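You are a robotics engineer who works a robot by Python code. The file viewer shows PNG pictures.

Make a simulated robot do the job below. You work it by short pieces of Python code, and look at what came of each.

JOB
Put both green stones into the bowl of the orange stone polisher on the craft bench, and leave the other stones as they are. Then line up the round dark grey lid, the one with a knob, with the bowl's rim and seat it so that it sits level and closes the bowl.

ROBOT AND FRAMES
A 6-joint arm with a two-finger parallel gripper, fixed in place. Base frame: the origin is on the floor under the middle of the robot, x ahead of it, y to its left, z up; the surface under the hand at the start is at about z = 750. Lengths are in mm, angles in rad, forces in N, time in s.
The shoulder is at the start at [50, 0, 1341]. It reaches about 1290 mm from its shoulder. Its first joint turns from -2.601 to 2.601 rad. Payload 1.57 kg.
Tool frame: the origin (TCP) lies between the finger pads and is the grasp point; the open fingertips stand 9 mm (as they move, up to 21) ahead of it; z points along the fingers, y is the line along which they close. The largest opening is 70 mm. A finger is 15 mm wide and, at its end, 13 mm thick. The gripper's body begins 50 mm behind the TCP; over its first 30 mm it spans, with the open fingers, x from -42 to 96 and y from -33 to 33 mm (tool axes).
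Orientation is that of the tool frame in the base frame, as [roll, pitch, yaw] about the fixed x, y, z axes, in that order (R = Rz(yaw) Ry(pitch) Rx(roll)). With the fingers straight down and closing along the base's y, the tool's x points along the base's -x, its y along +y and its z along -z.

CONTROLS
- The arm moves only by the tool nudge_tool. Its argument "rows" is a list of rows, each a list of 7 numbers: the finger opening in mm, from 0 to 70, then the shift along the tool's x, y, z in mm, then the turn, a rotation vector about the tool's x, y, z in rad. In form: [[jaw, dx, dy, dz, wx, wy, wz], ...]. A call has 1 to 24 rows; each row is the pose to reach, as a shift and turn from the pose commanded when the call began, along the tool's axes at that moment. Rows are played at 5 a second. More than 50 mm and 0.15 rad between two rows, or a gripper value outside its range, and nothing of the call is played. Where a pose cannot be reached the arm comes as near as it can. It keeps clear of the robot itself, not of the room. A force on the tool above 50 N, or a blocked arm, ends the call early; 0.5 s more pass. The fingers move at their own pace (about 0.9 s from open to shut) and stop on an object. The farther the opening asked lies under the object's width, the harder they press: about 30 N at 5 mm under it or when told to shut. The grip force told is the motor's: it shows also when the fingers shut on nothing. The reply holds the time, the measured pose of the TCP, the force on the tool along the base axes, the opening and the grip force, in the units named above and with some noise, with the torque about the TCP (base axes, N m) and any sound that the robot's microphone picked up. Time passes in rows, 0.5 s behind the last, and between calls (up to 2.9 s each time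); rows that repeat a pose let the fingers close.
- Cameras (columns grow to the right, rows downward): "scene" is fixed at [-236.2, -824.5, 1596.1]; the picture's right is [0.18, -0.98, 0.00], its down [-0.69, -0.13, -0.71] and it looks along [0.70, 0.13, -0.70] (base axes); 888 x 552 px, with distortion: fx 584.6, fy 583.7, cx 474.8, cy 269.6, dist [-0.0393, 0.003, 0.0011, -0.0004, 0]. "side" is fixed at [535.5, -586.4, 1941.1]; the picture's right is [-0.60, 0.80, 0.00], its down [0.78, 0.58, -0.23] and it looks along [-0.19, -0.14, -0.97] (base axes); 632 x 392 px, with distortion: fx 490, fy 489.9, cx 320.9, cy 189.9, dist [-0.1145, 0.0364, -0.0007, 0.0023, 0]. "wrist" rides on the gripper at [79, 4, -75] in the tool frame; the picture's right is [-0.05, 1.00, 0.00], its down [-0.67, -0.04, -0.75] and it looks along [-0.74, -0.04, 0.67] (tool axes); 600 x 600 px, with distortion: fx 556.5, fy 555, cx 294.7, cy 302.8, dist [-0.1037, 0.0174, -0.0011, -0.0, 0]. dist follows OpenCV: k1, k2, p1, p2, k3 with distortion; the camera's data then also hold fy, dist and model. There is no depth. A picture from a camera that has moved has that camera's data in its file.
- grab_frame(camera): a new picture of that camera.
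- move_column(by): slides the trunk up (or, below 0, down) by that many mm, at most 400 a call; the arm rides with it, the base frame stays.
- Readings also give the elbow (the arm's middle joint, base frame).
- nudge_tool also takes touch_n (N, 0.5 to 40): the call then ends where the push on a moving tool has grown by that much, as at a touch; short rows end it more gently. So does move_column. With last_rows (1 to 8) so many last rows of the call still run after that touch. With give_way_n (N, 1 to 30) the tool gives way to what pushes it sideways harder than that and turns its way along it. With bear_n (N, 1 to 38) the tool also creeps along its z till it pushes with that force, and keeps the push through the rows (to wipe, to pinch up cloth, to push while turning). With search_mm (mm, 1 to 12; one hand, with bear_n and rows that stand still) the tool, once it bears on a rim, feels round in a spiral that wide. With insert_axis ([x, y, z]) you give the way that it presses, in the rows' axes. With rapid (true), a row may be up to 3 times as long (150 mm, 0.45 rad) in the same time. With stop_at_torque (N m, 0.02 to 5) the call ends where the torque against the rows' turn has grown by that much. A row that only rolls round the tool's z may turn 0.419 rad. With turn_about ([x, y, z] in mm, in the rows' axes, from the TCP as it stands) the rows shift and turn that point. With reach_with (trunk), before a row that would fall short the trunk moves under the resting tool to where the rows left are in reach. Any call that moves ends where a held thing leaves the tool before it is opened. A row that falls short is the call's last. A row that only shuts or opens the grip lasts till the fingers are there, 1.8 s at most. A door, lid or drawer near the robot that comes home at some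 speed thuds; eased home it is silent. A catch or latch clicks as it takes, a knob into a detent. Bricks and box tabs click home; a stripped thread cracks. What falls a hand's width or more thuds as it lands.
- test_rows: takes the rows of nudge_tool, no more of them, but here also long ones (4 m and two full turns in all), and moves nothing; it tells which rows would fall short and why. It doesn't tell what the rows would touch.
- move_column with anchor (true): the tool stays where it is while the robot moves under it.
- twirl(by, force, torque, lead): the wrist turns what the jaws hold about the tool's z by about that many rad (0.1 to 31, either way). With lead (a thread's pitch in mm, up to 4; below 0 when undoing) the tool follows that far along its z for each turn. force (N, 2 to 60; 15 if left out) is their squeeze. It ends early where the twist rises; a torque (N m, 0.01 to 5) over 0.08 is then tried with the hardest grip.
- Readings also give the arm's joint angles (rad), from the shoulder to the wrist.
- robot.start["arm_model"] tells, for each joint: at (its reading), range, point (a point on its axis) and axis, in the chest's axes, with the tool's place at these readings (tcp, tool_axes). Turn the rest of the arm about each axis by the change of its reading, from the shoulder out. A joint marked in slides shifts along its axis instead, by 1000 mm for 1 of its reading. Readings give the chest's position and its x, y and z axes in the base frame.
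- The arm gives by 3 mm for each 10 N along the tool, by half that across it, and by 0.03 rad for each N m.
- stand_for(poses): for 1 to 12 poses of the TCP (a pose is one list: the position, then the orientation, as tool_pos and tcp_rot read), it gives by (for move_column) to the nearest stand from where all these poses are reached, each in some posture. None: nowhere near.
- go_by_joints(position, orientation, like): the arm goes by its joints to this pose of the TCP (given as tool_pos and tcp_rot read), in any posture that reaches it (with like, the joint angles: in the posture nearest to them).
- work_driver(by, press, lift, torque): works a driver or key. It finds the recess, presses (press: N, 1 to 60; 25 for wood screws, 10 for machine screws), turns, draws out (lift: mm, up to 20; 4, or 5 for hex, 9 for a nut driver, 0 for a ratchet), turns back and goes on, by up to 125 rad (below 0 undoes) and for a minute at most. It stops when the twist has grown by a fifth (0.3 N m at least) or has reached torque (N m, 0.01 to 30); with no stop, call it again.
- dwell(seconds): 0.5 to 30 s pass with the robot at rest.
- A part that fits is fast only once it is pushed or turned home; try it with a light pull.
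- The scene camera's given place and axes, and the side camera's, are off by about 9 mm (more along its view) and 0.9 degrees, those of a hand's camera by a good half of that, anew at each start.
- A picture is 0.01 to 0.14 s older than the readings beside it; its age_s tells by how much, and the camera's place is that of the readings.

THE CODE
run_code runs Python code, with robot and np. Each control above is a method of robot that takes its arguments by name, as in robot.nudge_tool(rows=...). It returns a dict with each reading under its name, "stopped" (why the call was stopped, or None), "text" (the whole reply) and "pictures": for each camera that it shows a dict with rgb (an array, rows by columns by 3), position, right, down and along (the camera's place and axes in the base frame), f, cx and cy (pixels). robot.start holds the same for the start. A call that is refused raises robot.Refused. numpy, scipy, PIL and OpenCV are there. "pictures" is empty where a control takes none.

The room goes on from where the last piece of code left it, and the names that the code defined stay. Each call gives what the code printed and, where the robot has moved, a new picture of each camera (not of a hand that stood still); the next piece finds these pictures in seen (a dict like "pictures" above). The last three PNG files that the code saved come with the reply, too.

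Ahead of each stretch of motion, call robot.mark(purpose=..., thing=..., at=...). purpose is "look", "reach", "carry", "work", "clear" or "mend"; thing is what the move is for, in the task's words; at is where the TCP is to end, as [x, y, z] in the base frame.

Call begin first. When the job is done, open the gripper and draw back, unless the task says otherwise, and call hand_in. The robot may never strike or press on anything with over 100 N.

Request:
begin()

```text
The code runs in /workdir/runs/start0.
time_s: 0.0
tool_pos: [697.5, -345.8, 1155.1]
tcp_rot: [3.141, -0.001, 3.141]
contact_force: [0.0, 0.7, 0.3]
torque: [0.0, 0.0, 0.01]
grip_width: 69.7
grip_force: 0.0
joint angles: [0.49, 0.0, 0.138, 0.117, 0.0, -1.569, -0.49]
elbow: [610.1, -298.0, 1341.5]
trunk travel left (down, up): [-836.0, 134.0]
chest position: [0.9, -0.1, 1340.5]
chest axes: [[1.0, 0.0, -0.0001], [0.0, 1.0, 0.0], [0.0001, 0.0, 1.0]]
at 0 s; pictures: scene, wrist, side
```

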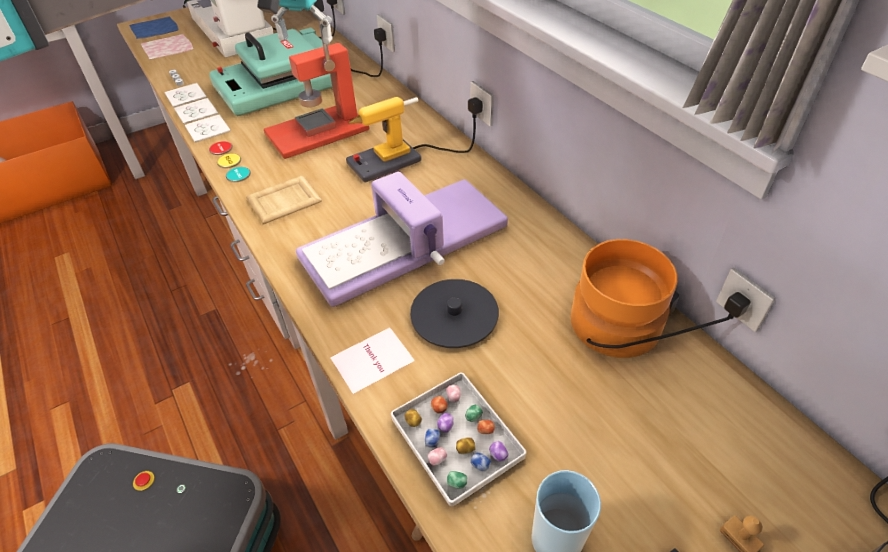

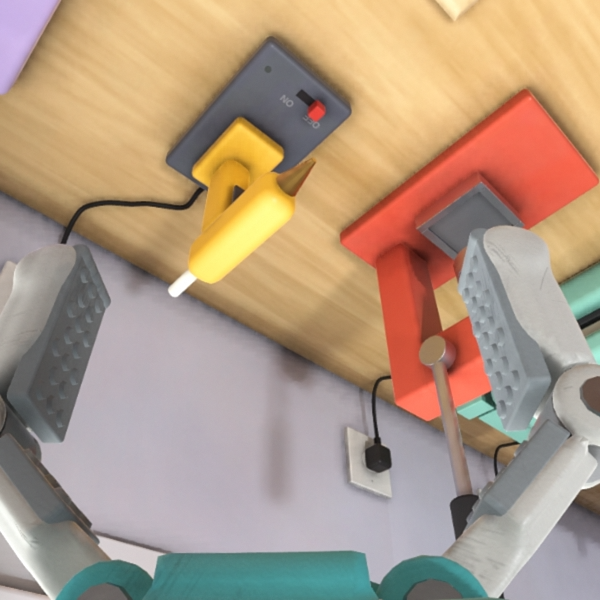

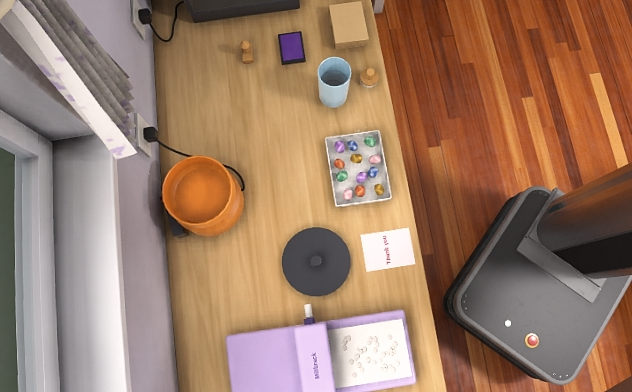

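```python
import cv2, json
from PIL import Image
s=robot.start
for k,v in s.items():
    if k!='pictures': print(k, v)
for k,p in s['pictures'].items():
    print(k,{a:b for a,b in p.items() if a!='rgb'})
def crop(p,x0,y0,x1,y1,sc,name):
    im=p['rgb'][y0:y1,x0:x1]
    im=cv2.resize(im,None,fx=sc,fy=sc,interpolation=cv2.INTER_CUBIC)
    Image.fromarray(im).save(name)
P=s['pictures']
crop(P['scene'],380,360,540,520,6,'a.png')
crop(P['side'],310,115,410,215,9,'b.png')
crop(P['scene'],400,220,700,370,4,'c.png')
```

```text
stopped None
text time_s: 0.0
tool_pos: [697.5, -345.8, 1155.1]
tcp_rot: [3.141, -0.001, 3.141]
contact_force: [0.0, 0.7, 0.3]
torque: [0.0, 0.0, 0.01]
grip_width: 69.7
grip_force: 0.0
joint angles: [0.49, 0.0, 0.138, 0.117, 0.0, -1.569, -0.49]
elbow: [610.1, -298.0, 1341.5]
trunk travel left (down, up): [-836.0, 134.0]
chest position: [0.9, -0.1, 1340.5]
chest axes: [[1.0, 0.0, -0.0001], [0.0, 1.0, 0.0], [0.0001, 0.0, 1.0]]
time_s 0.0
tool_pos [697.5, -345.8, 1155.1]
tcp_rot [3.141, -0.001, 3.141]
contact_force [0.0, 0.7, 0.3]
torque [0.0, 0.0, 0.01]
grip_width 69.7
grip_force 0.0
joint angles [0.49, 0.0, 0.138, 0.117, 0.0, -1.569, -0.49]
elbow [610.1, -298.0, 1341.5]
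trunk travel left (down, up) [-836.0, 134.0]
chest position [0.9, -0.1, 1340.5]
chest axes [[1.0, 0.0, -0.0001], [0.0, 1.0, 0.0], [0.0001, 0.0, 1.0]]
arm_model {'at': [0.49096, 0.0, 0.13701, 0.11711, -0.00035, -1.56975, -0.49079], 'range': [[-2.56563, 2.56563], [0.0, 0.0], [0.0, 0.31416], [0.0, 0.31416], [-2.86234, 2.86234], [-2.00713, 2.00713], [-3.00197, 3.00197]], 'point': [[49.9, 0.0, -109.8], [49.9, 0.0, 0.2], [488.2, -234.3, 0.2], [609.1, -299.0, 0.2], [609.1, -299.0, 0.2], [697.3, -346.1, 0.2], [697.4, -346.2, -64.8]], 'axis': [[0.0001, 0.0, -1.0], [0.0, 0.0, 0.0], [0.8819, -0.4715, 0.0001], [0.8819, -0.4715, 0.0001], [0.8819, -0.4715, 0.0001], [-0.4715, -0.8819, 0.0002], [0.0009, -0.0008, -1.0]], 'slides': [False, False, True, True, False, False, False], 'tcp': [697.5, -346.3, -185.9], 'tool_axes': [[-1.0, 0.0001, -0.0009], [0.0001, 1.0, -0.0008], [0.0009, -0.0008, -1.0]]}
scene {'position': array([-236.2, -824.5, 1596.1]), 'right': array([ 0.1821, -0.9833,  0.    ]), 'down': array([-0.6932, -0.1284, -0.7092]), 'along': array([ 0.6974,  0.1291, -0.705 ]), 'f': 584.6, 'cx': 474.8, 'cy': 269.6, 'fy': 583.7, 'dist': array([-0.0393,  0.003 ,  0.0011, -0.0004,  0.    ]), 'model': 'radial', 'age_s': 0.089}
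wrist {'position': array([ 618.9, -341.7, 1229.6]), 'right': array([ 5.060e-02,  9.987e-01, -2.000e-04]), 'down': array([ 0.6644, -0.0335,  0.7466]), 'along': array([ 0.7456, -0.038 , -0.6652]), 'f': 556.5, 'cx': 294.7, 'cy': 302.8, 'fy': 555.0, 'dist': array([-0.1037,  0.0174, -0.0011, -0.    ,  0.    ]), 'model': 'radial', 'age_s': 0.041}
side {'position': array([ 535.5, -586.4, 1941.1]), 'right': array([-0.5973,  0.802 ,  0.    ]), 'down': array([ 0.7797,  0.5806, -0.2344]), 'along': array([-0.188 , -0.14  , -0.9721]), 'f': 490.0, 'cx': 320.9, 'cy': 189.9, 'fy': 489.9, 'dist': array([-0.1145,  0.0364, -0.0007,  0.0023,  0.    ]), 'model': 'radial', 'age_s': 0.089}
at 0 s; pictures: a.png, b.png, c.png
```

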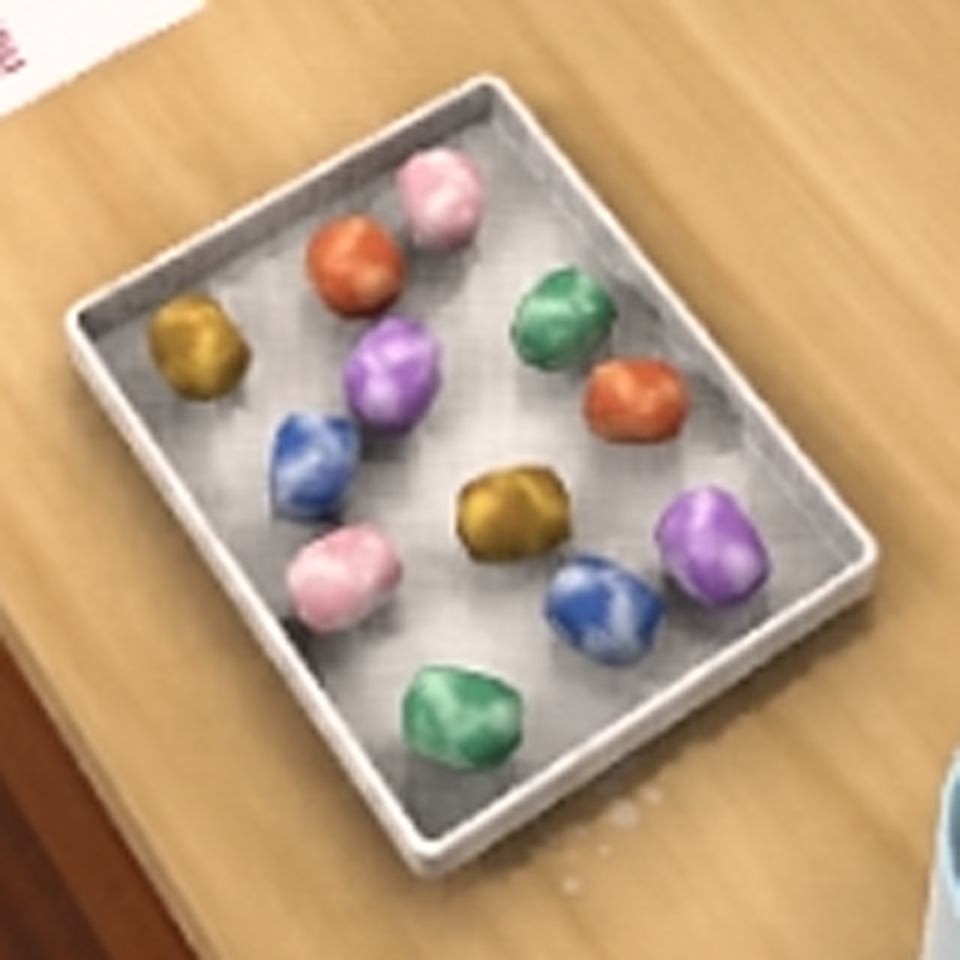

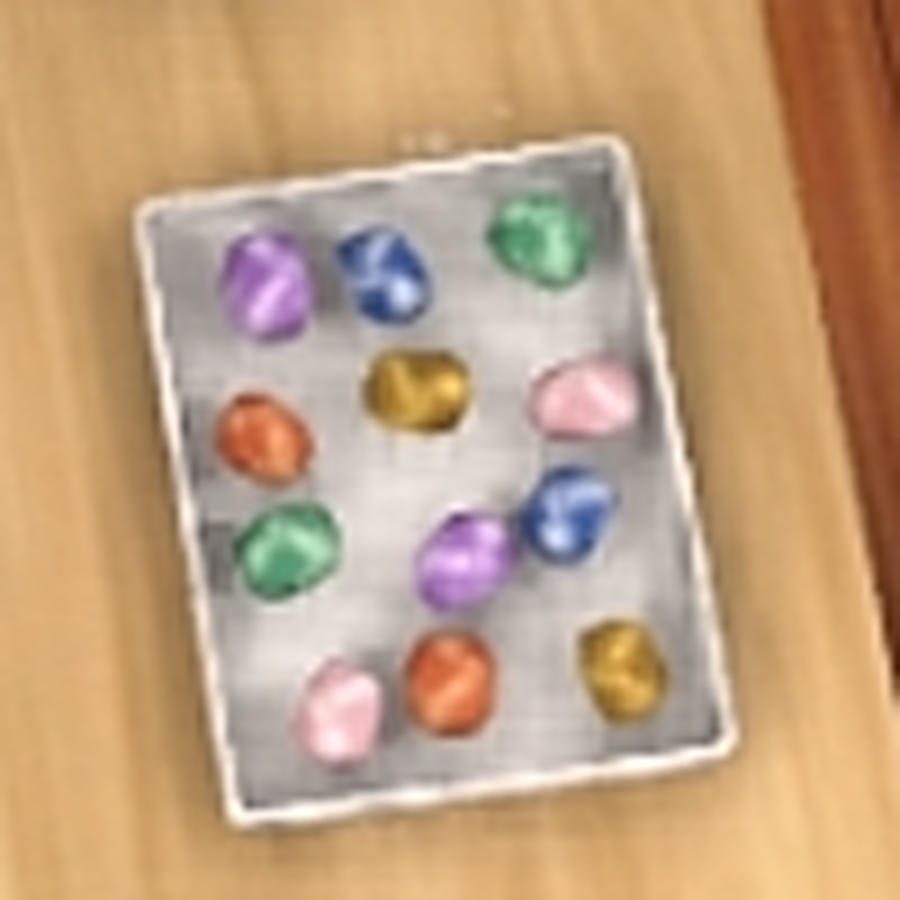

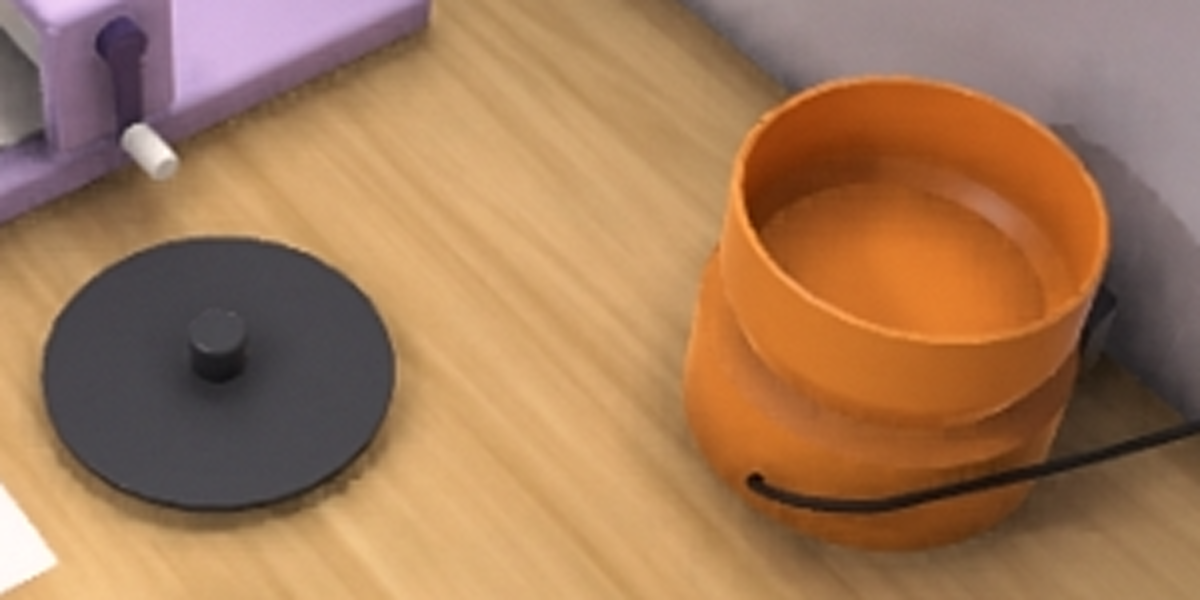

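```python
from scipy.spatial.transform import Rotation as Rot
from scipy.optimize import least_squares
def Kof(p): return np.array([[p['f'],0,p['cx']],[0,p.get('fy',p['f']),p['cy']],[0,0,1.]])
def Rc(p): return np.array([p['right'],p['down'],p['along']],float)
def ray(p,u,v):
    n=cv2.undistortPointsIter(np.array([[[u,v]]],float),Kof(p),np.array(p['dist'],float),None,None,(3,50,1e-9))[0,0]
    d=Rc(p).T@np.array([n[0],n[1],1]); return np.array(p['position'],float),d/np.linalg.norm(d)
def onz(p,u,v,z):
    o,d=ray(p,u,v); return o+d*(z-o[2])/d[2]
def proj(p,X):
    X=np.atleast_2d(np.array(X,float)); c=(X-p['position'])@Rc(p).T
    return cv2.projectPoints(c,np.zeros(3),np.zeros(3),Kof(p),np.array(p['dist'],float))[0][:,0]
def tri(obs):
    A=np.zeros((3,3));b=np.zeros(3);rs=[]
    for p,u,v in obs:
        o,d=ray(p,u,v);M=np.eye(3)-np.outer(d,d);A+=M;b+=M@o;rs.append((o,M))
    X=np.linalg.solve(A,b)
    return X,[np.linalg.norm(M@(X-o)) for o,M in rs]
np.set_printoptions(precision=1,suppress=True)
def sa(x,y): return (380+(x+.5)/6-.5,360+(y+.5)/6-.5)
def sb(x,y): return (310+(x+.5)/9-.5,115+(y+.5)/9-.5)
pairs={'g1':((463,717),(540,240)),'g2':((563,318),(288,551)),'or1':((636,400),(264,438)),'pu1':((712,546),(267,285)),'bl1':((603,609),(385,276)),'ye1':((514,513),(417,391)),'pk1':((343,577),(585,399)),'bl2':((314,465),(568,514)),'pu2':((392,374),(464,560)),'or2':((356,266),(450,682)),'pk2':((440,198),(340,714)),'ye2':((199,346),(623,670)),
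'c1':((428,855),(620,143)),'c2':((872,550),(142,210)),'c3':((489,80),(236,820)),'c4':((70,320),(731,745))}
corr={}
for k,(a,b) in pairs.items():
    corr[k]=(sa(*a),sb(*b))
    X,r=tri([(P['scene'],*sa(*a)),(P['side'],*sb(*b))]);print(k,X,np.array(r))
crop(P['side'],150,140,370,310,5,'b.png')
crop(P['scene'],560,225,700,365,7,'c.png')
crop(P['scene'],400,265,510,360,9,'a.png')
```

```text
g1 [ 138.4 -729.5  782.7] [1. 1.]
g2 [ 252.2 -733.   781.8] [1.1 1.1]
or1 [ 230.7 -756.6  783.8] [1.4 1.4]
pu1 [ 194.2 -782.2  782.5] [1.3 1.3]
bl1 [ 172.6 -757.9  782.2] [1. 1.]
ye1 [ 194.3 -731.3  782.1] [1.2 1.2]
pk1 [ 168.8 -692.8  783.1] [1.2 1.2]
bl2 [ 198.1 -678.   782. ] [0.9 0.9]
pu2 [ 226.2 -692.7  784.4] [1.2 1.2]
or2 [ 256.3 -676.   784.3] [1.1 1.1]
pk2 [ 281.1 -694.1  784.7] [1.6 1.6]
ye2 [ 225.4 -640.6  783.5] [0.9 0.9]
c1 [ 102.5 -728.3  784.6] [0.7 0.7]
c2 [ 198.4 -822.1  786.3] [1.4 1.4]
c3 [ 321.4 -699.4  784.7] [1.5 1.5]
c4 [ 225.6 -605.5  785.4] [0.7 0.7]
at 0 s; pictures: b.png, c.png, a.png
```

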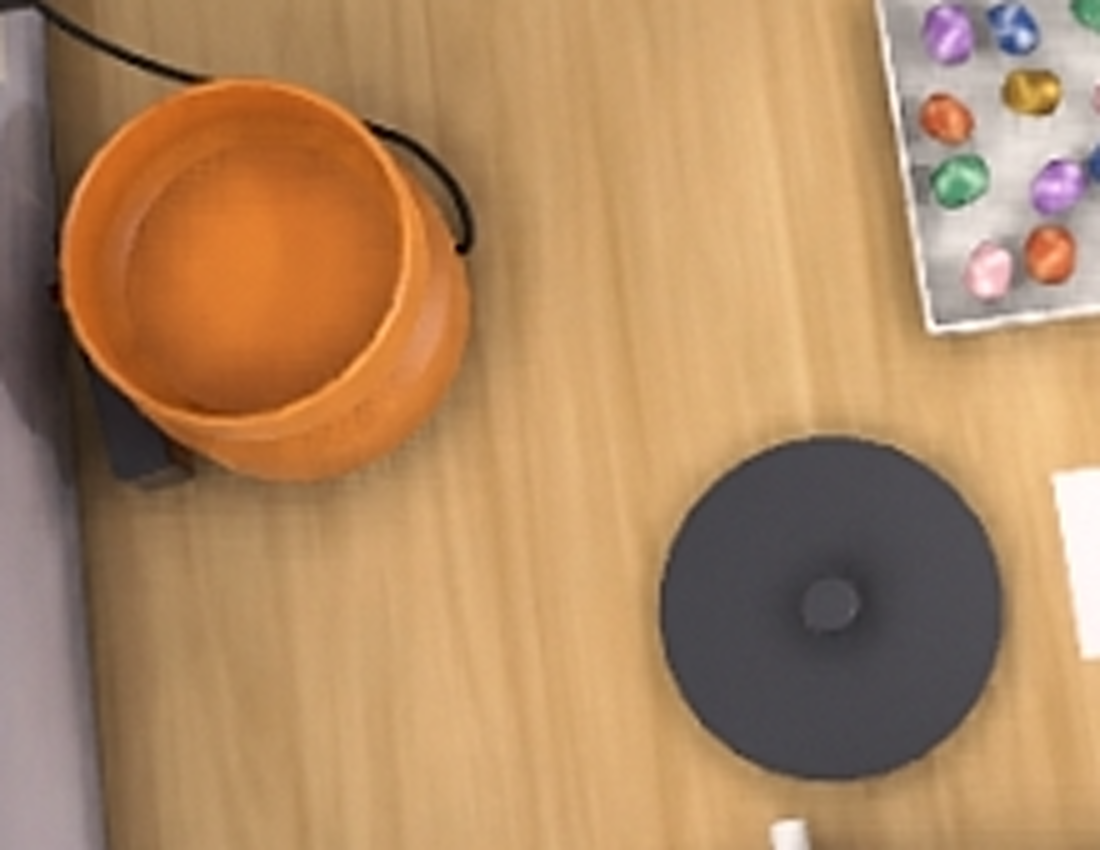

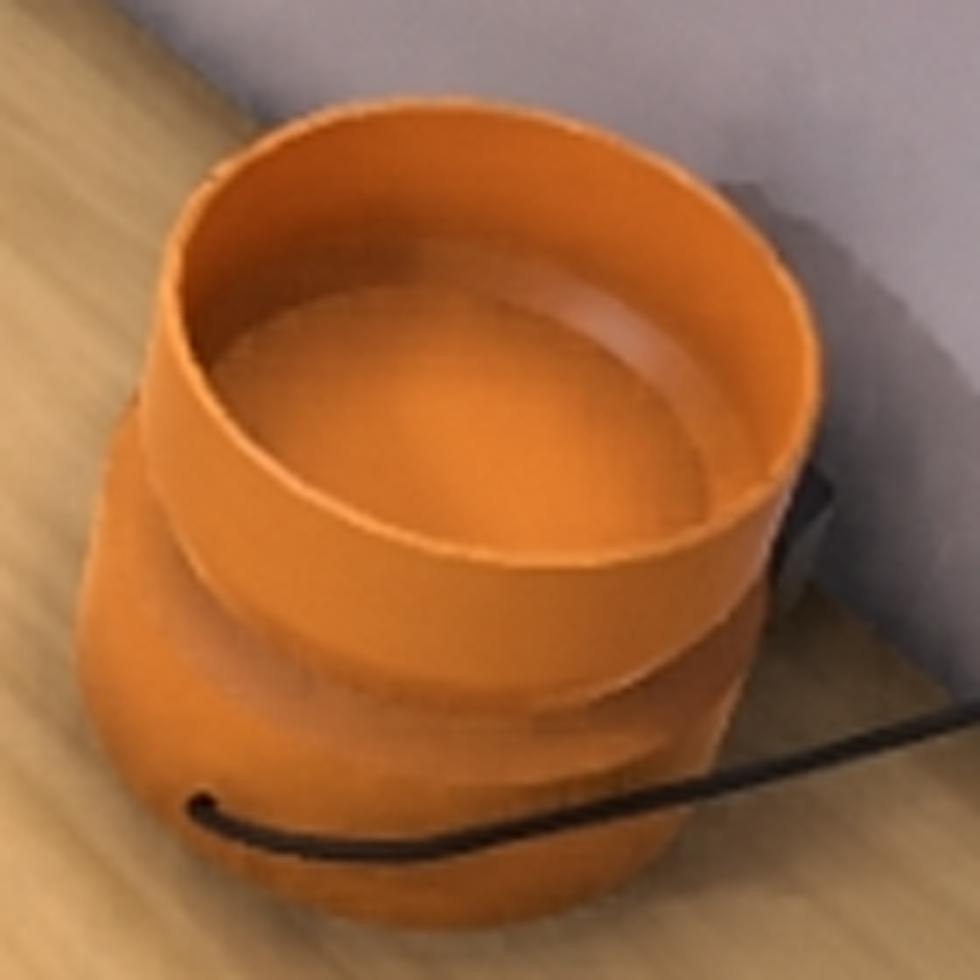

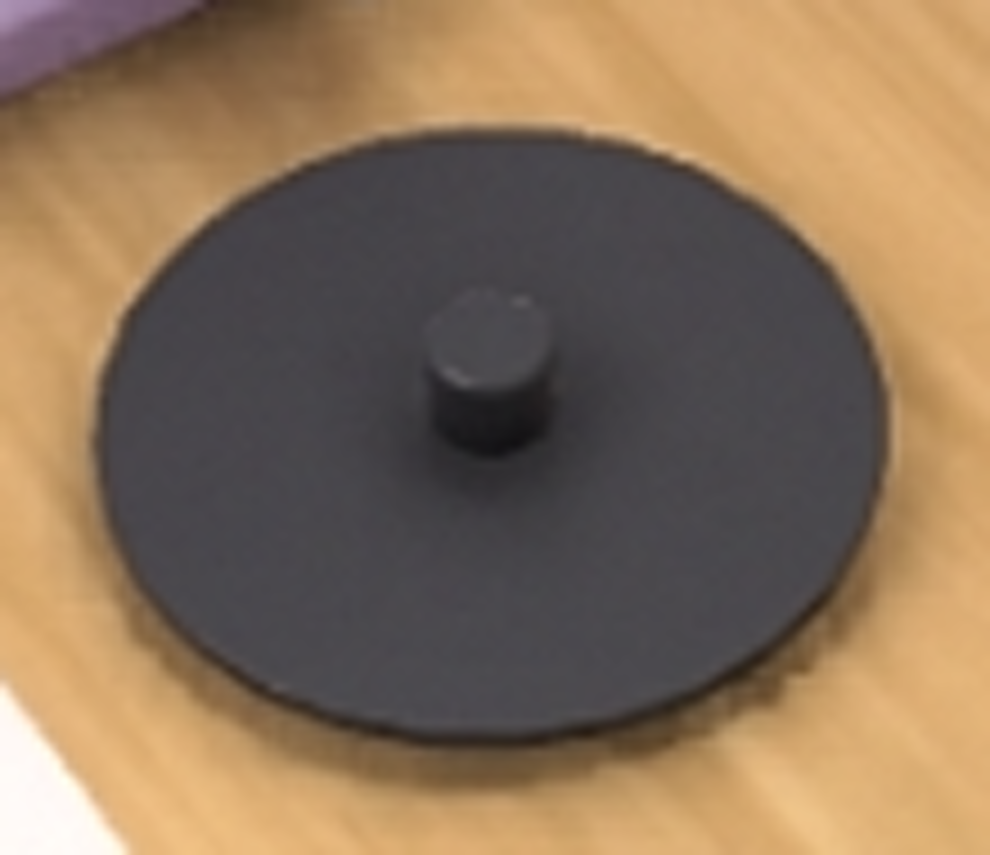

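```python
def un(x0,y0,sc,pts): return [(x0+(x+.5)/sc-.5,y0+(y+.5)/sc-.5) for x,y in pts]
def fitcirc(obs,x0):
    def f(x):
        r=[]
        for p,pts in obs:
            for u,v in pts:
                X=onz(p,u,v,x[2]); r.append(np.hypot(X[0]-x[0],X[1]-x[1])-x[3])
        return r
    o=least_squares(f,x0); return o.x,np.std(o.fun)
rim_sc=un(560,225,7,[(440,97),(300,127),(215,178),(168,280),(205,400),(300,495),(420,550),(550,568),(680,550),(780,485),(822,370),(780,255),(690,170),(570,114)])
rim_sd=un(150,140,5,[(240,80),(130,122),(75,200),(63,270),(90,355),(150,410),(225,428),(310,405),(385,335),(416,240),(395,160),(325,98)])
print('rim',fitcirc([(P['scene'],rim_sc),(P['side'],rim_sd)],[500,-900,900,75]))
lid_sc=un(400,265,9,[(490,127),(300,167),(160,275),(97,430),(140,580),(280,695),(490,738),(700,690),(840,570),(890,420),(830,275),(690,168)])
lid_sd=un(150,140,5,[(830,436),(710,485),(660,607),(710,728),(830,780),(952,728),(1002,607),(952,486)])
print('lid',fitcirc([(P['scene'],lid_sc),(P['side'],lid_sd)],[450,-650,780,75]))
print('knob',tri([(P['scene'],*un(400,265,9,[(489,338)])[0]),(P['side'],*un(150,140,5,[(830,604)])[0])]))
for a,b in [((331,359),(409,228)),((389,328),(415,264)),((414,360),(366,271)),((353,393),(361,234))]:
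    pass
card_sc=[(331,359),(389,328),(414,360),(353,393)]
card_sd=[(415,264),(366,271),(361,234),(409,228)]
for a,b in zip(card_sc,card_sd): print('card',tri([(P['scene'],*a),(P['side'],*b)]))
print('cup',tri([(P['scene'],568,500),(P['side'],334,71)]))
print('plug',tri([(P['scene'],737,303),(P['side'],150,134)]))
print('sill corner',tri([(P['scene'],778,166),(P['side'],116,157)]))
for r in ([[70,0,0,100,0,0,0]],[[70,0,0,30,0,0,0]],[[70,559,-384,0,0,0,0]],[[70,559,-384,390,0,0,0]]):
    print(robot.test_rows(rows=r)['text'])
```

```text
rim (array([ 496.8, -955.3,  901.9,   79. ]), np.float64(1.0366774397781129))
lid (array([ 455.7, -658.9,  782.6,   81.4]), np.float64(1.300471474402956))
knob (array([ 457.3, -658.6,  805. ]), [np.float64(1.158246491400709), np.float64(1.1582464914007395)])
card (array([ 320.3, -466. ,  766.8]), [np.float64(0.10352930889433919), np.float64(0.10352930889433454)])
card (array([ 403.5, -549.2,  771.2]), [np.float64(1.9192735217193677), np.float64(1.9192735217194614)])
card (array([ 339.6, -611.7,  774.5]), [np.float64(0.5047378575464352), np.float64(0.5047378575463383)])
card (array([ 258.1, -527.7,  770.9]), [np.float64(0.34903746548923453), np.float64(0.3490374654892537)])
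cup (array([  84.7, -882.4,  895.7]), [np.float64(1.3907235520981582), np.float64(1.390723552098163)])
plug (array([  461.9, -1130.5,   893.3]), [np.float64(1.3944678253152636), np.float64(1.3944678253156322)])
sill corner (array([  546.7, -1099.7,  1085.9]), [np.float64(39.806421013816106), np.float64(39.80642101381625)])
would fall short: row 1 (row 1: the arm can't take that pose from this posture; short by 99.0 mm and 0.0 rad; the last pose is in reach with the trunk moved by -100.0 mm; with reach_with the robot looks for a place from which the rows are in reach)
would fall short: row 1 (row 1: the arm can't take that pose from this posture; short by 30.0 mm and 0.0 rad; no clear posture reaches the last pose from here; with reach_with the robot looks for a place from which the rows are in reach)
every row is in reach
would fall short: row 1 (row 1: the arm can't take that pose from this posture; short by 780.0 mm and 0.0 rad; no clear posture reaches the last pose from here; with reach_with the robot looks for a place from which the rows are in reach)
at 0 s; pictures: scene, wrist, side
```

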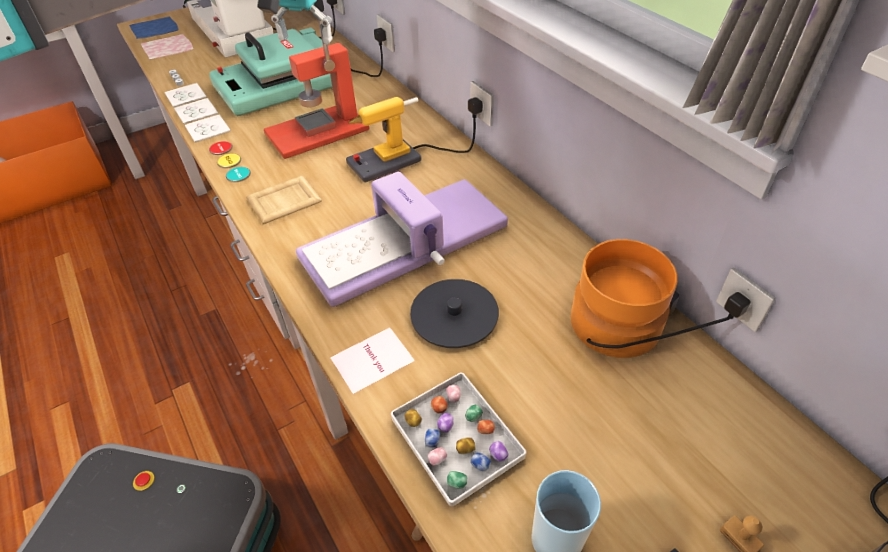

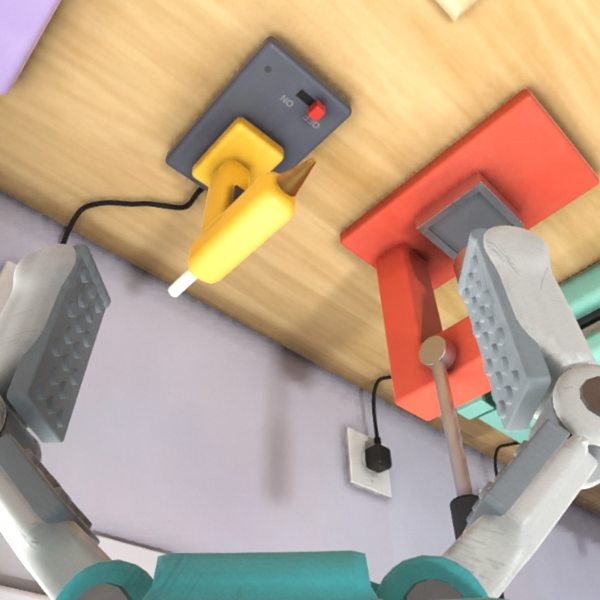

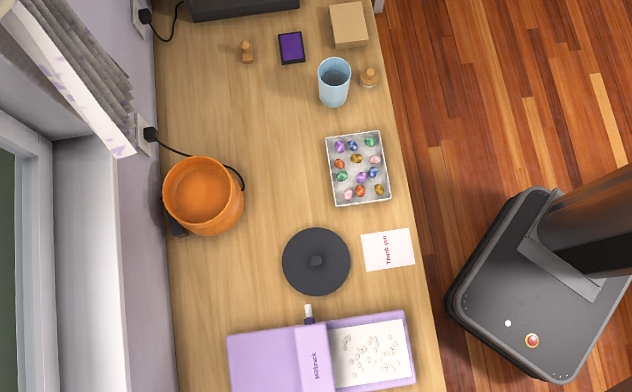

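```python
def avg(cam,n=6):
    ps=[robot.grab_frame(camera=cam) for _ in range(n)]
    ps=[q['pictures'][cam] for q in ps]
    p=dict(ps[-1]); p['rgb']=np.mean([q['rgb'].astype(float) for q in ps],0).round().astype(np.uint8)
    for k in ('position','right','down','along'): p[k]=np.mean([q[k] for q in ps],0)
    return p
S0=avg('scene');D0=avg('side')
def top(p,x0,x1,y0,y1,z,sc):
    xs=np.arange(x0,x1,1/sc);ys=np.arange(y1,y0,-1/sc)
    X,Y=np.meshgrid(xs,ys);uv=proj(p,np.c_[X.ravel(),Y.ravel(),np.full(X.size,z)]).astype(np.float32)
    return cv2.remap(p['rgb'],uv[:,0].reshape(X.shape),uv[:,1].reshape(X.shape),cv2.INTER_CUBIC)
Image.fromarray(top(D0,90,340,-840,-590,783,4)).save('a.png')
crop(S0,620,0,888,340,3,'b.png')
crop(D0,0,0,260,392,3,'c.png')
for d in (3,10,20,-20): print(d,robot.test_rows(rows=[[70,0,0,d,0,0,0]])['text'])
```

```text
3 every row is in reach
10 would fall short: row 1 (row 1: the arm can't take that pose from this posture; short by 10.0 mm and 0.0 rad; no clear posture reaches the last pose from here; with reach_with the robot looks for a place from which the rows are in reach)
20 would fall short: row 1 (row 1: the arm can't take that pose from this posture; short by 20.0 mm and 0.0 rad; no clear posture reaches the last pose from here; with reach_with the robot looks for a place from which the rows are in reach)
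-20 would fall short: row 1 (row 1: the arm can't take that pose from this posture; short by 20.0 mm and 0.0 rad; no clear posture reaches the last pose from here; with reach_with the robot looks for a place from which the rows are in reach)
at 0 s; pictures: scene, wrist, side, a.png, b.png, c.png
```

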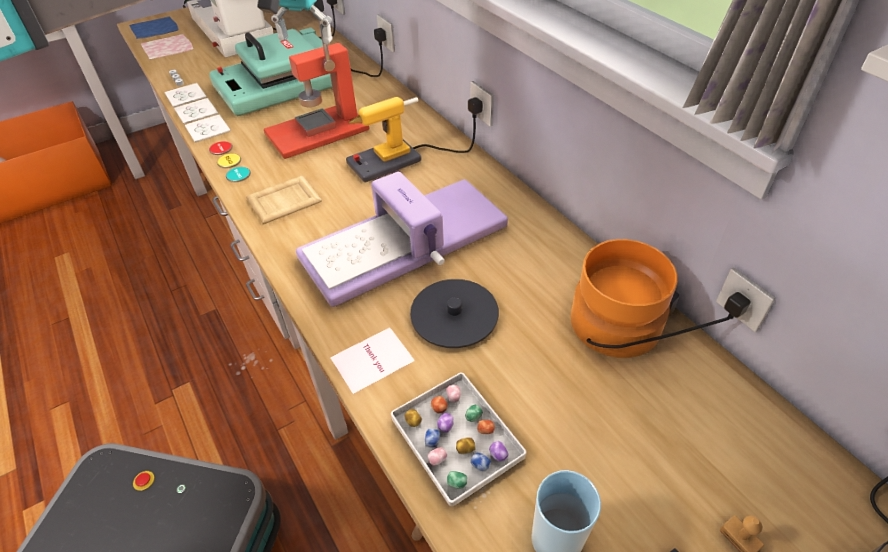

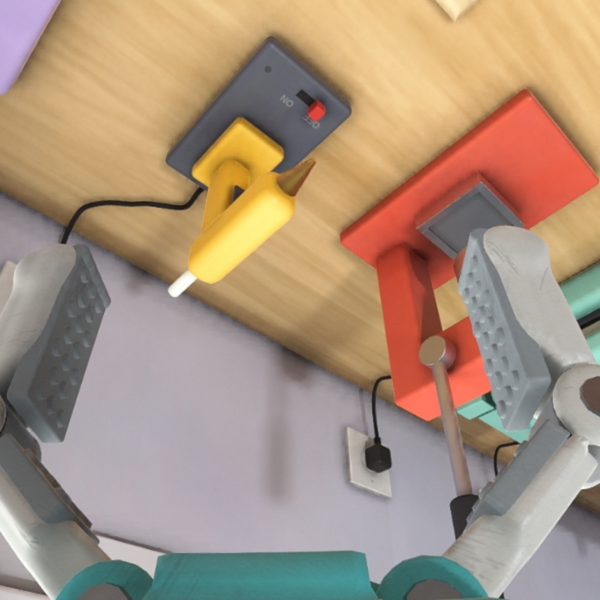

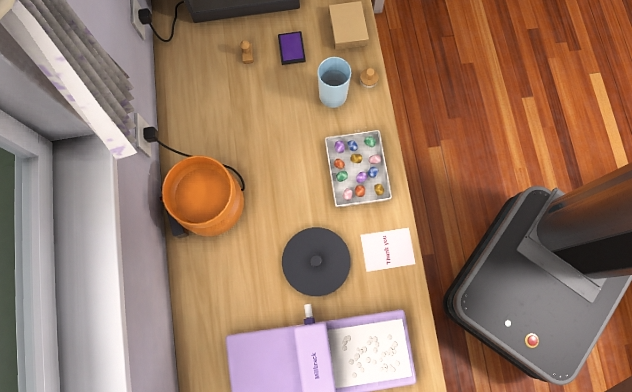

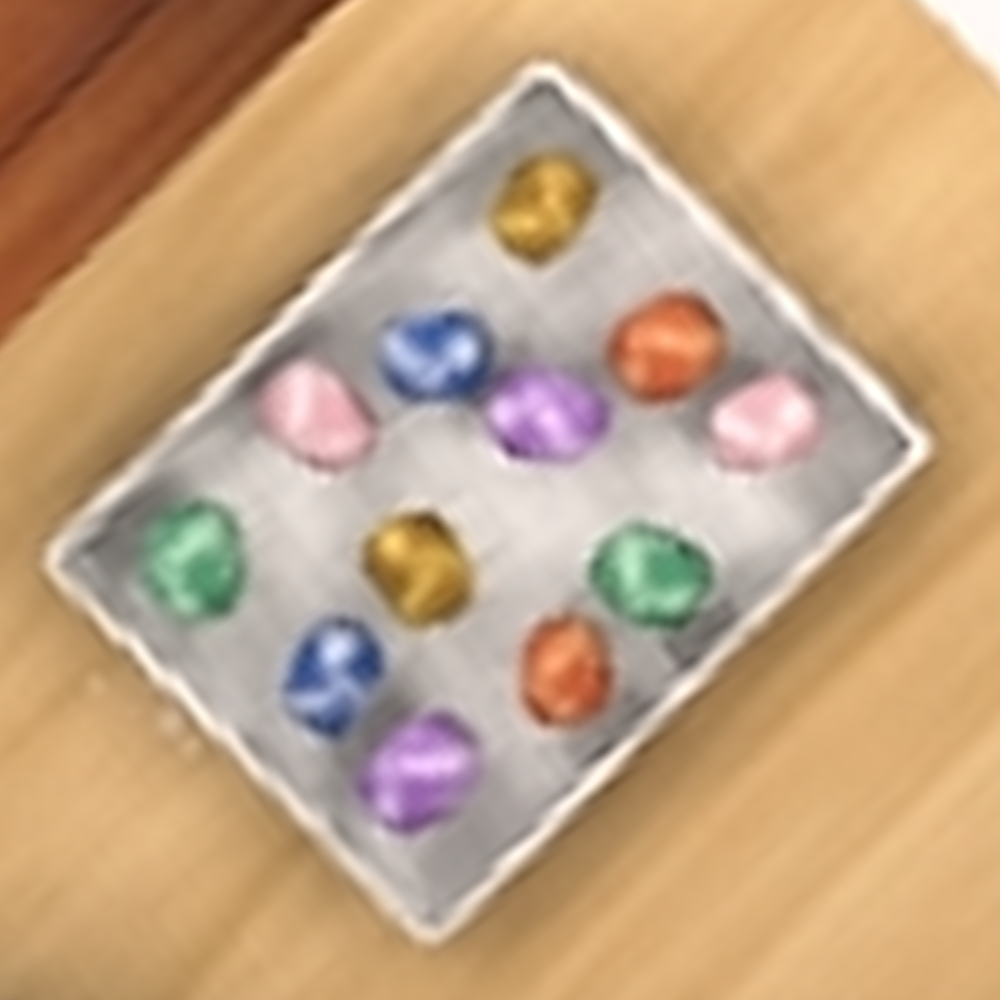

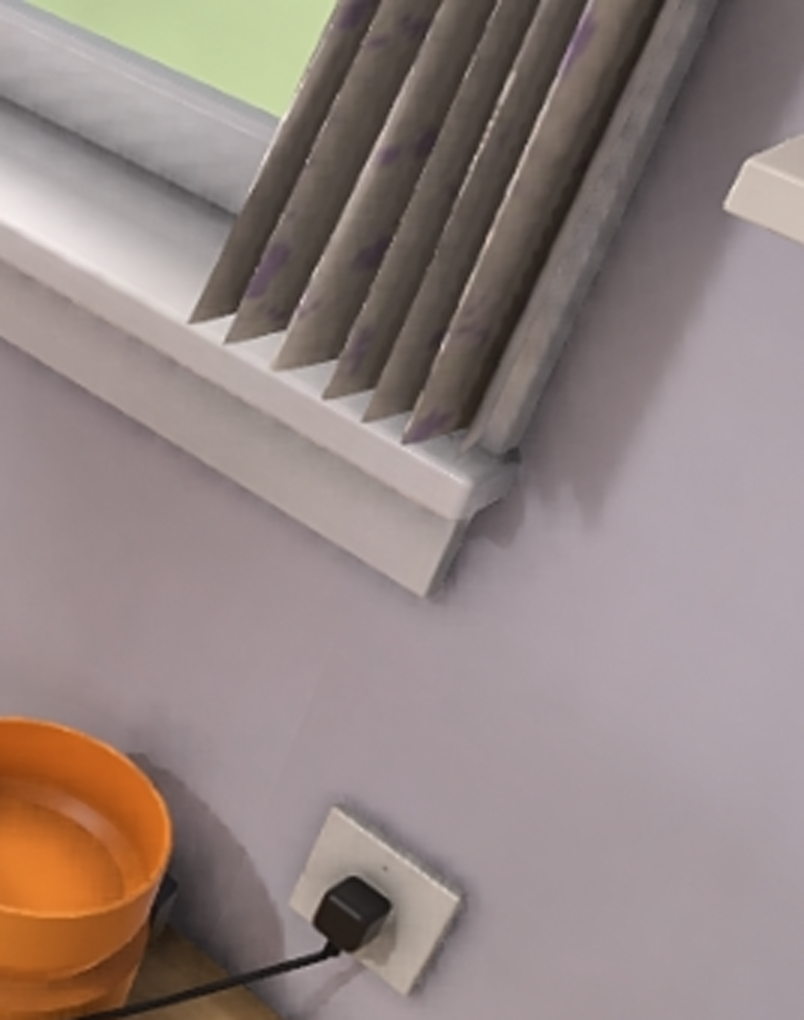

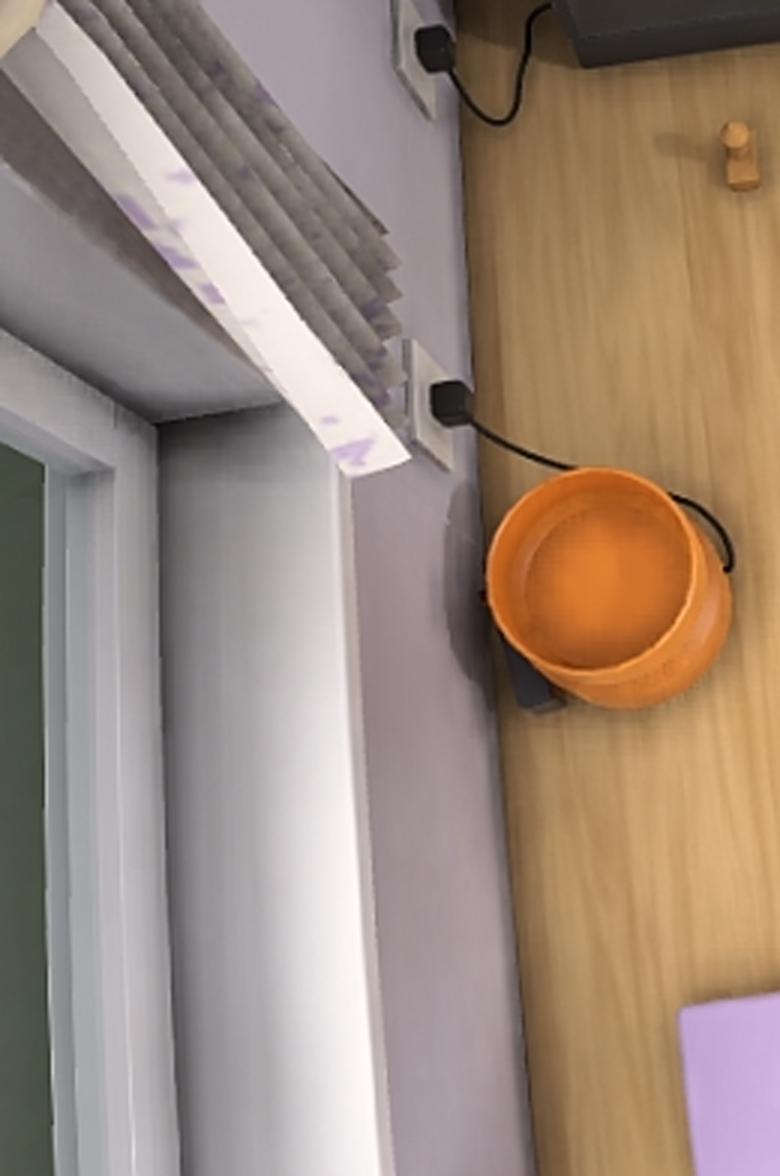

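```python
print('curtain',tri([(S0,*un(620,0,3,[(190,322)])[0]),(D0,*un(0,0,3,[(410,460)])[0])]))
print('curtain2',tri([(S0,*un(620,0,3,[(403,443)])[0]),(D0,*un(0,0,3,[(401,264)])[0])]))
print('wall',onz(D0,*un(0,0,3,[(463,150)])[0],770),onz(D0,*un(0,0,3,[(535,1170)])[0],770))
import matplotlib; 
```

```text
curtain (array([ 521.2, -972.4, 1195.8]), [np.float64(1.1217745038312787), np.float64(1.1217745038312283)])
curtain2 (array([  438.3, -1054.9,  1194.9]), [np.float64(0.2907388406628066), np.float64(0.2907388406628053)])
wall [  266.1 -1351.5   770. ] [ 885.4 -736.7  770. ]
Traceback (most recent call last):
  File "code5", line 4, in <module>
    import matplotlib;
    ^^^^^^^^^^^^^^^^^
ModuleNotFoundError: No module named 'matplotlib'
at 0 s; pictures: none, as the robot has not moved
```

```python
W0=avg('wrist')
crop(S0,250,80,440,200,6,'a.png')
crop(W0,0,0,600,330,2,'b.png')
im=np.hstack([cv2.resize(S0['rgb'][315:405,320:425],None,fx=6,fy=6,interpolation=cv2.INTER_CUBIC),cv2.resize(D0['rgb'][205:295,345:430],None,fx=6,fy=6,interpolation=cv2.INTER_CUBIC)])
Image.fromarray(im).save('c.png')
```

```text
at 0 s; pictures: a.png, b.png, c.png
```

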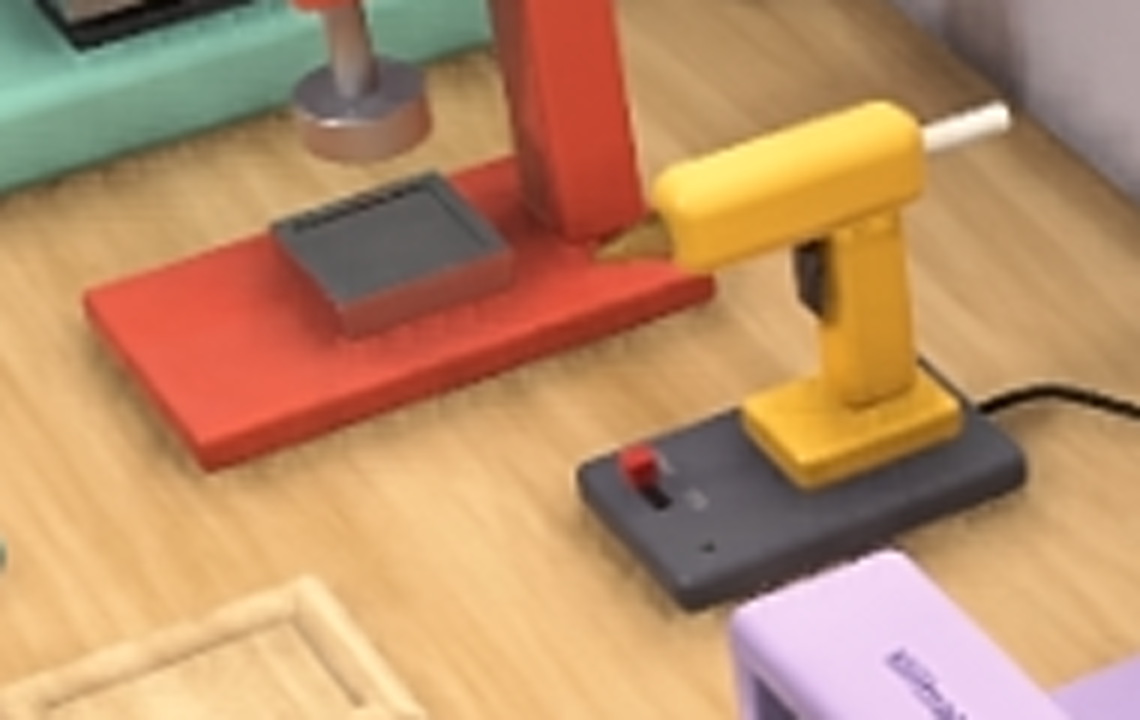

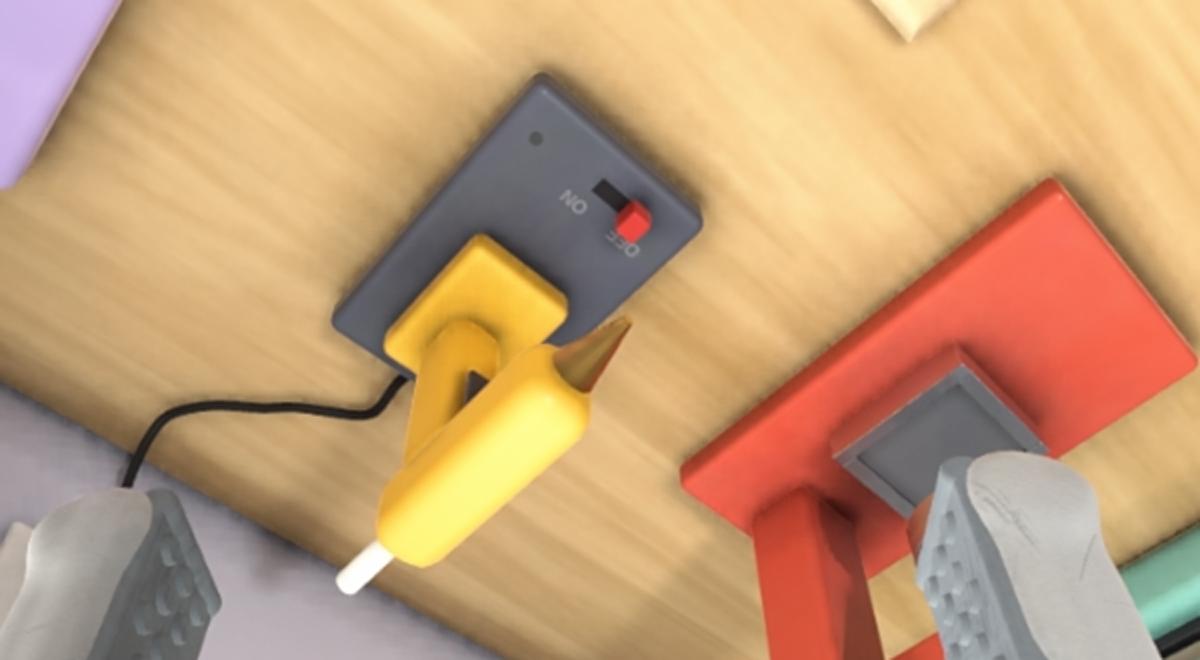

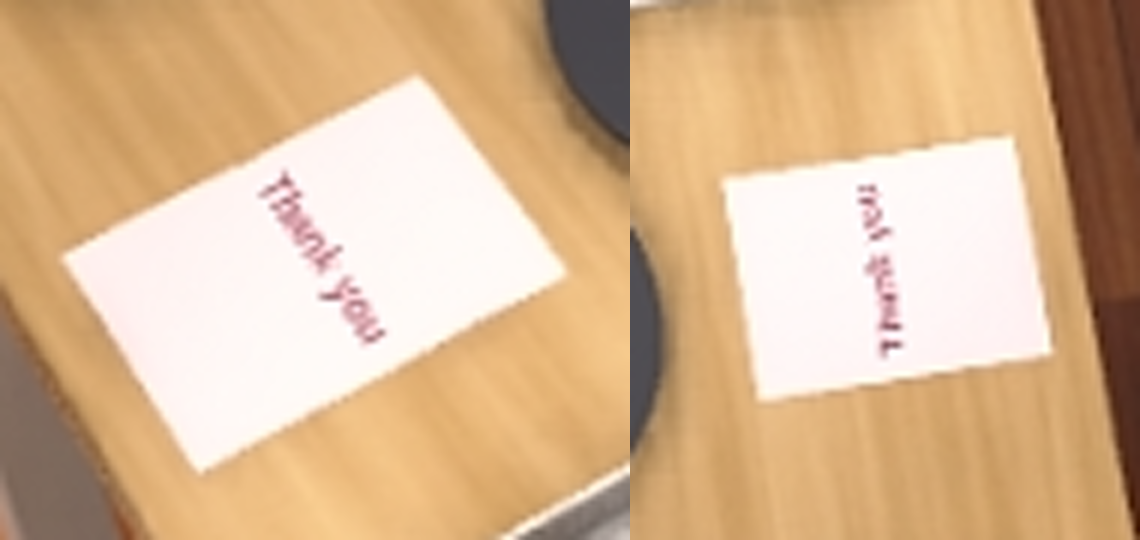

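```python
S0['kind']='scene';D0['kind']='side';W0['kind']='wrist'
OBS=[]  # (name, picture, u, v, sigma)
def add(n,p,uv,sg=0.5): OBS.append((n,p,uv[0],uv[1],sg))
for k,(a,b) in corr.items(): add(k,S0,a,.4);add(k,D0,b,.4)
for i,(a,b) in enumerate(zip(un(320,315,6,[(60,258),(418,73),(568,272),(201,475)]),un(345,205,6,[(1053-630,352),(759-630,403),(722-630,178),(1013-630,135)]))):
    add('card%d'%i,S0,a,.4);add('card%d'%i,D0,b,.4)
add('knob',S0,un(400,265,9,[(489,338)])[0],.4);add('knob',D0,un(150,140,5,[(830,604)])[0],.4)
add('cur1',S0,un(620,0,3,[(190,322)])[0],.7);add('cur1',D0,un(0,0,3,[(410,460)])[0],.7)
add('cur2',S0,un(620,0,3,[(403,443)])[0],.7);add('cur2',D0,un(0,0,3,[(401,264)])[0],.7)
for n,a,b in [('dot',(708,547),(536,138)),('sw',(637,458),(632,225)),('noz',(594,256),(628,320)),('stick',(1003,116),(346,584)),('die1',(341,306),(962,364)),('die2',(511,247),(834,459)),('red1',(203,445),(1056,192))]:
    add(n,S0,un(250,80,6,[a])[0],.6);add(n,W0,un(0,0,2,[b])[0],1.2)
CAL={k:np.zeros(6) for k in ('scene','side','wrist')}
def fix(p,cal=None):
    c=(cal or CAL)[p['kind']];R=Rc(p);U,_,Vt=np.linalg.svd(R);R=U@Vt
    q=dict(p);q['position']=np.array(p['position'])+R.T@c[:3]
    R2=Rot.from_rotvec(c[3:]/1000).as_matrix()@R
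    q['right'],q['down'],q['along']=R2;return q
PTS={}
def BA(extra=None,zs=3):
    names=sorted({o[0] for o in OBS if sum(q[0]==o[0] for q in OBS)>1})
    X0=[tri([(fix(o[1]),o[2],o[3]) for o in OBS if o[0]==n])[0] for n in names]
    pics={id(o[1]):o[1] for o in OBS}
    grp={i:[o for o in OBS if id(o[1])==i and o[0] in names] for i in pics}
    def unp(x): return {k:x[6*i:6*i+6] for i,k in enumerate(CAL)},dict(zip(names,x[19:].reshape(-1,3))),x[18]
    def f(x):
        cal,pt,zt=unp(x);r=[]
        for i,p in pics.items():
            g=grp[i]
            if not g: continue
            uv=proj(fix(p,cal),[pt[o[0]] for o in g])
            r+=list(((uv-np.array([o[2:4] for o in g]))/np.array([o[4] for o in g])[:,None]).ravel())
        for k in cal:
            m=.55 if k=='wrist' else 1
            r+=list(cal[k]/(np.array([5,5,9,9,9,9])*m))
        r+=[(pt['card%d'%i][2]-zt-.5)/.5 for i in range(4)]+[(zt-750)/zs]
        if extra: r+=extra(cal,pt,zt)
        return np.array(r)
    o=least_squares(f,np.r_[np.concatenate(list(CAL.values())),750,np.ravel(X0)],x_scale=1.0)
    cal,pt,zt=unp(o.x);CAL.update(cal);PTS.update(pt)
    sd=np.sqrt(np.diag(np.linalg.inv(o.jac.T@o.jac)))
    print('cost',o.cost,'n',len(o.fun)-len(o.x),'table',zt,sd[18]);print(CAL, sd[12:18])
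    return dict(zip(names,sd[19:].reshape(-1,3)))
sd=BA()
for k in PTS: print(k,PTS[k],sd[k])
print('rim',fitcirc([(fix(S0),rim_sc),(fix(D0),rim_sd)],[500,-900,900,75]))
print('lid',fitcirc([(fix(S0),lid_sc),(fix(D0),lid_sd)],[450,-650,780,75]))
```

```text
cost 4.402150387229475 n 34 table 749.7952757374499 2.90843259146299
{'scene': array([-1.9,  0.9,  1.5,  9.7, -4. ,  4.5]), 'side': array([-1.3, -1. ,  1. ,  5.4,  0.2,  1.5]), 'wrist': array([-0. ,  0.5, -0.5, -0.5, -1.7, -0.1])} [2.7 2.6 4.7 4.7 4.6 4.6]
bl1 [ 172.5 -759.9  762. ] [5.7 4.8 3.7]
bl2 [ 198.2 -678.8  761.6] [5.5 4.7 3.5]
c1 [ 101.4 -729.9  764.5] [5.7 4.9 3.8]
c2 [ 198.8 -824.9  766.4] [5.7 4.9 3.8]
c3 [ 323.2 -700.4  764. ] [5.4 4.6 3.4]
c4 [ 225.9 -605.2  764.8] [5.4 4.7 3.4]
card0 [ 320.5 -463.4  750.3] [5.2 4.7 2.9]
card1 [ 407.9 -547.2  750.3] [5.3 4.5 2.9]
card2 [ 343.4 -612.   750.4] [5.3 4.5 2.9]
card3 [ 257.3 -527.9  750.2] [5.3 4.7 2.9]
cur1 [ 524.6 -975.2 1185.7] [4.8 4.2 3.8]
cur2 [  441.1 -1058.1  1185.7] [5.1 4.5 4. ]
die1 [ 936.4 -181.3  801.4] [8.7 5.2 9.1]
die2 [ 991.9 -236.1  802.7] [9.4 4.7 9. ]
dot [ 827.2 -374.1  781.6] [5.8 3.5 6.9]
g1 [ 137.8 -731.1  762.5] [5.7 4.9 3.7]
g2 [ 253.2 -734.6  761.5] [5.5 4.7 3.5]
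knob [ 461.  -658.9  783.7] [5.3 4.4 3.3]
noz [ 840.9 -339.4  898.8] [5.9 3.3 6.2]
or1 [ 231.4 -758.4  763.6] [5.6 4.7 3.6]
or2 [ 257.1 -676.7  763.8] [5.4 4.6 3.4]
pk1 [ 168.4 -693.7  762.8] [5.6 4.8 3.6]
pk2 [ 282.3 -694.9  764.1] [5.4 4.6 3.4]
pu1 [ 194.5 -784.5  762.4] [5.7 4.8 3.7]
pu2 [ 226.7 -693.5  764. ] [5.5 4.7 3.5]
red1 [ 861.3 -147.6  778.2] [7.1 5.2 8.6]
stick [ 966.6 -464.9  901.9] [6.9 3.5 6. ]
sw [ 861.9 -335.3  795.1] [6.3 3.6 7.2]
ye1 [ 194.4 -732.8  761.9] [5.6 4.8 3.6]
ye2 [ 225.8 -640.8  763. ] [5.4 4.7 3.4]
rim (array([ 501.2, -959.6,  885.1,   80. ]), np.float64(1.1431253399497916))
lid (array([ 459.7, -659.5,  760.4,   82.5]), np.float64(0.5956529935437095))
at 0 s; pictures: none, as the robot has not moved
```

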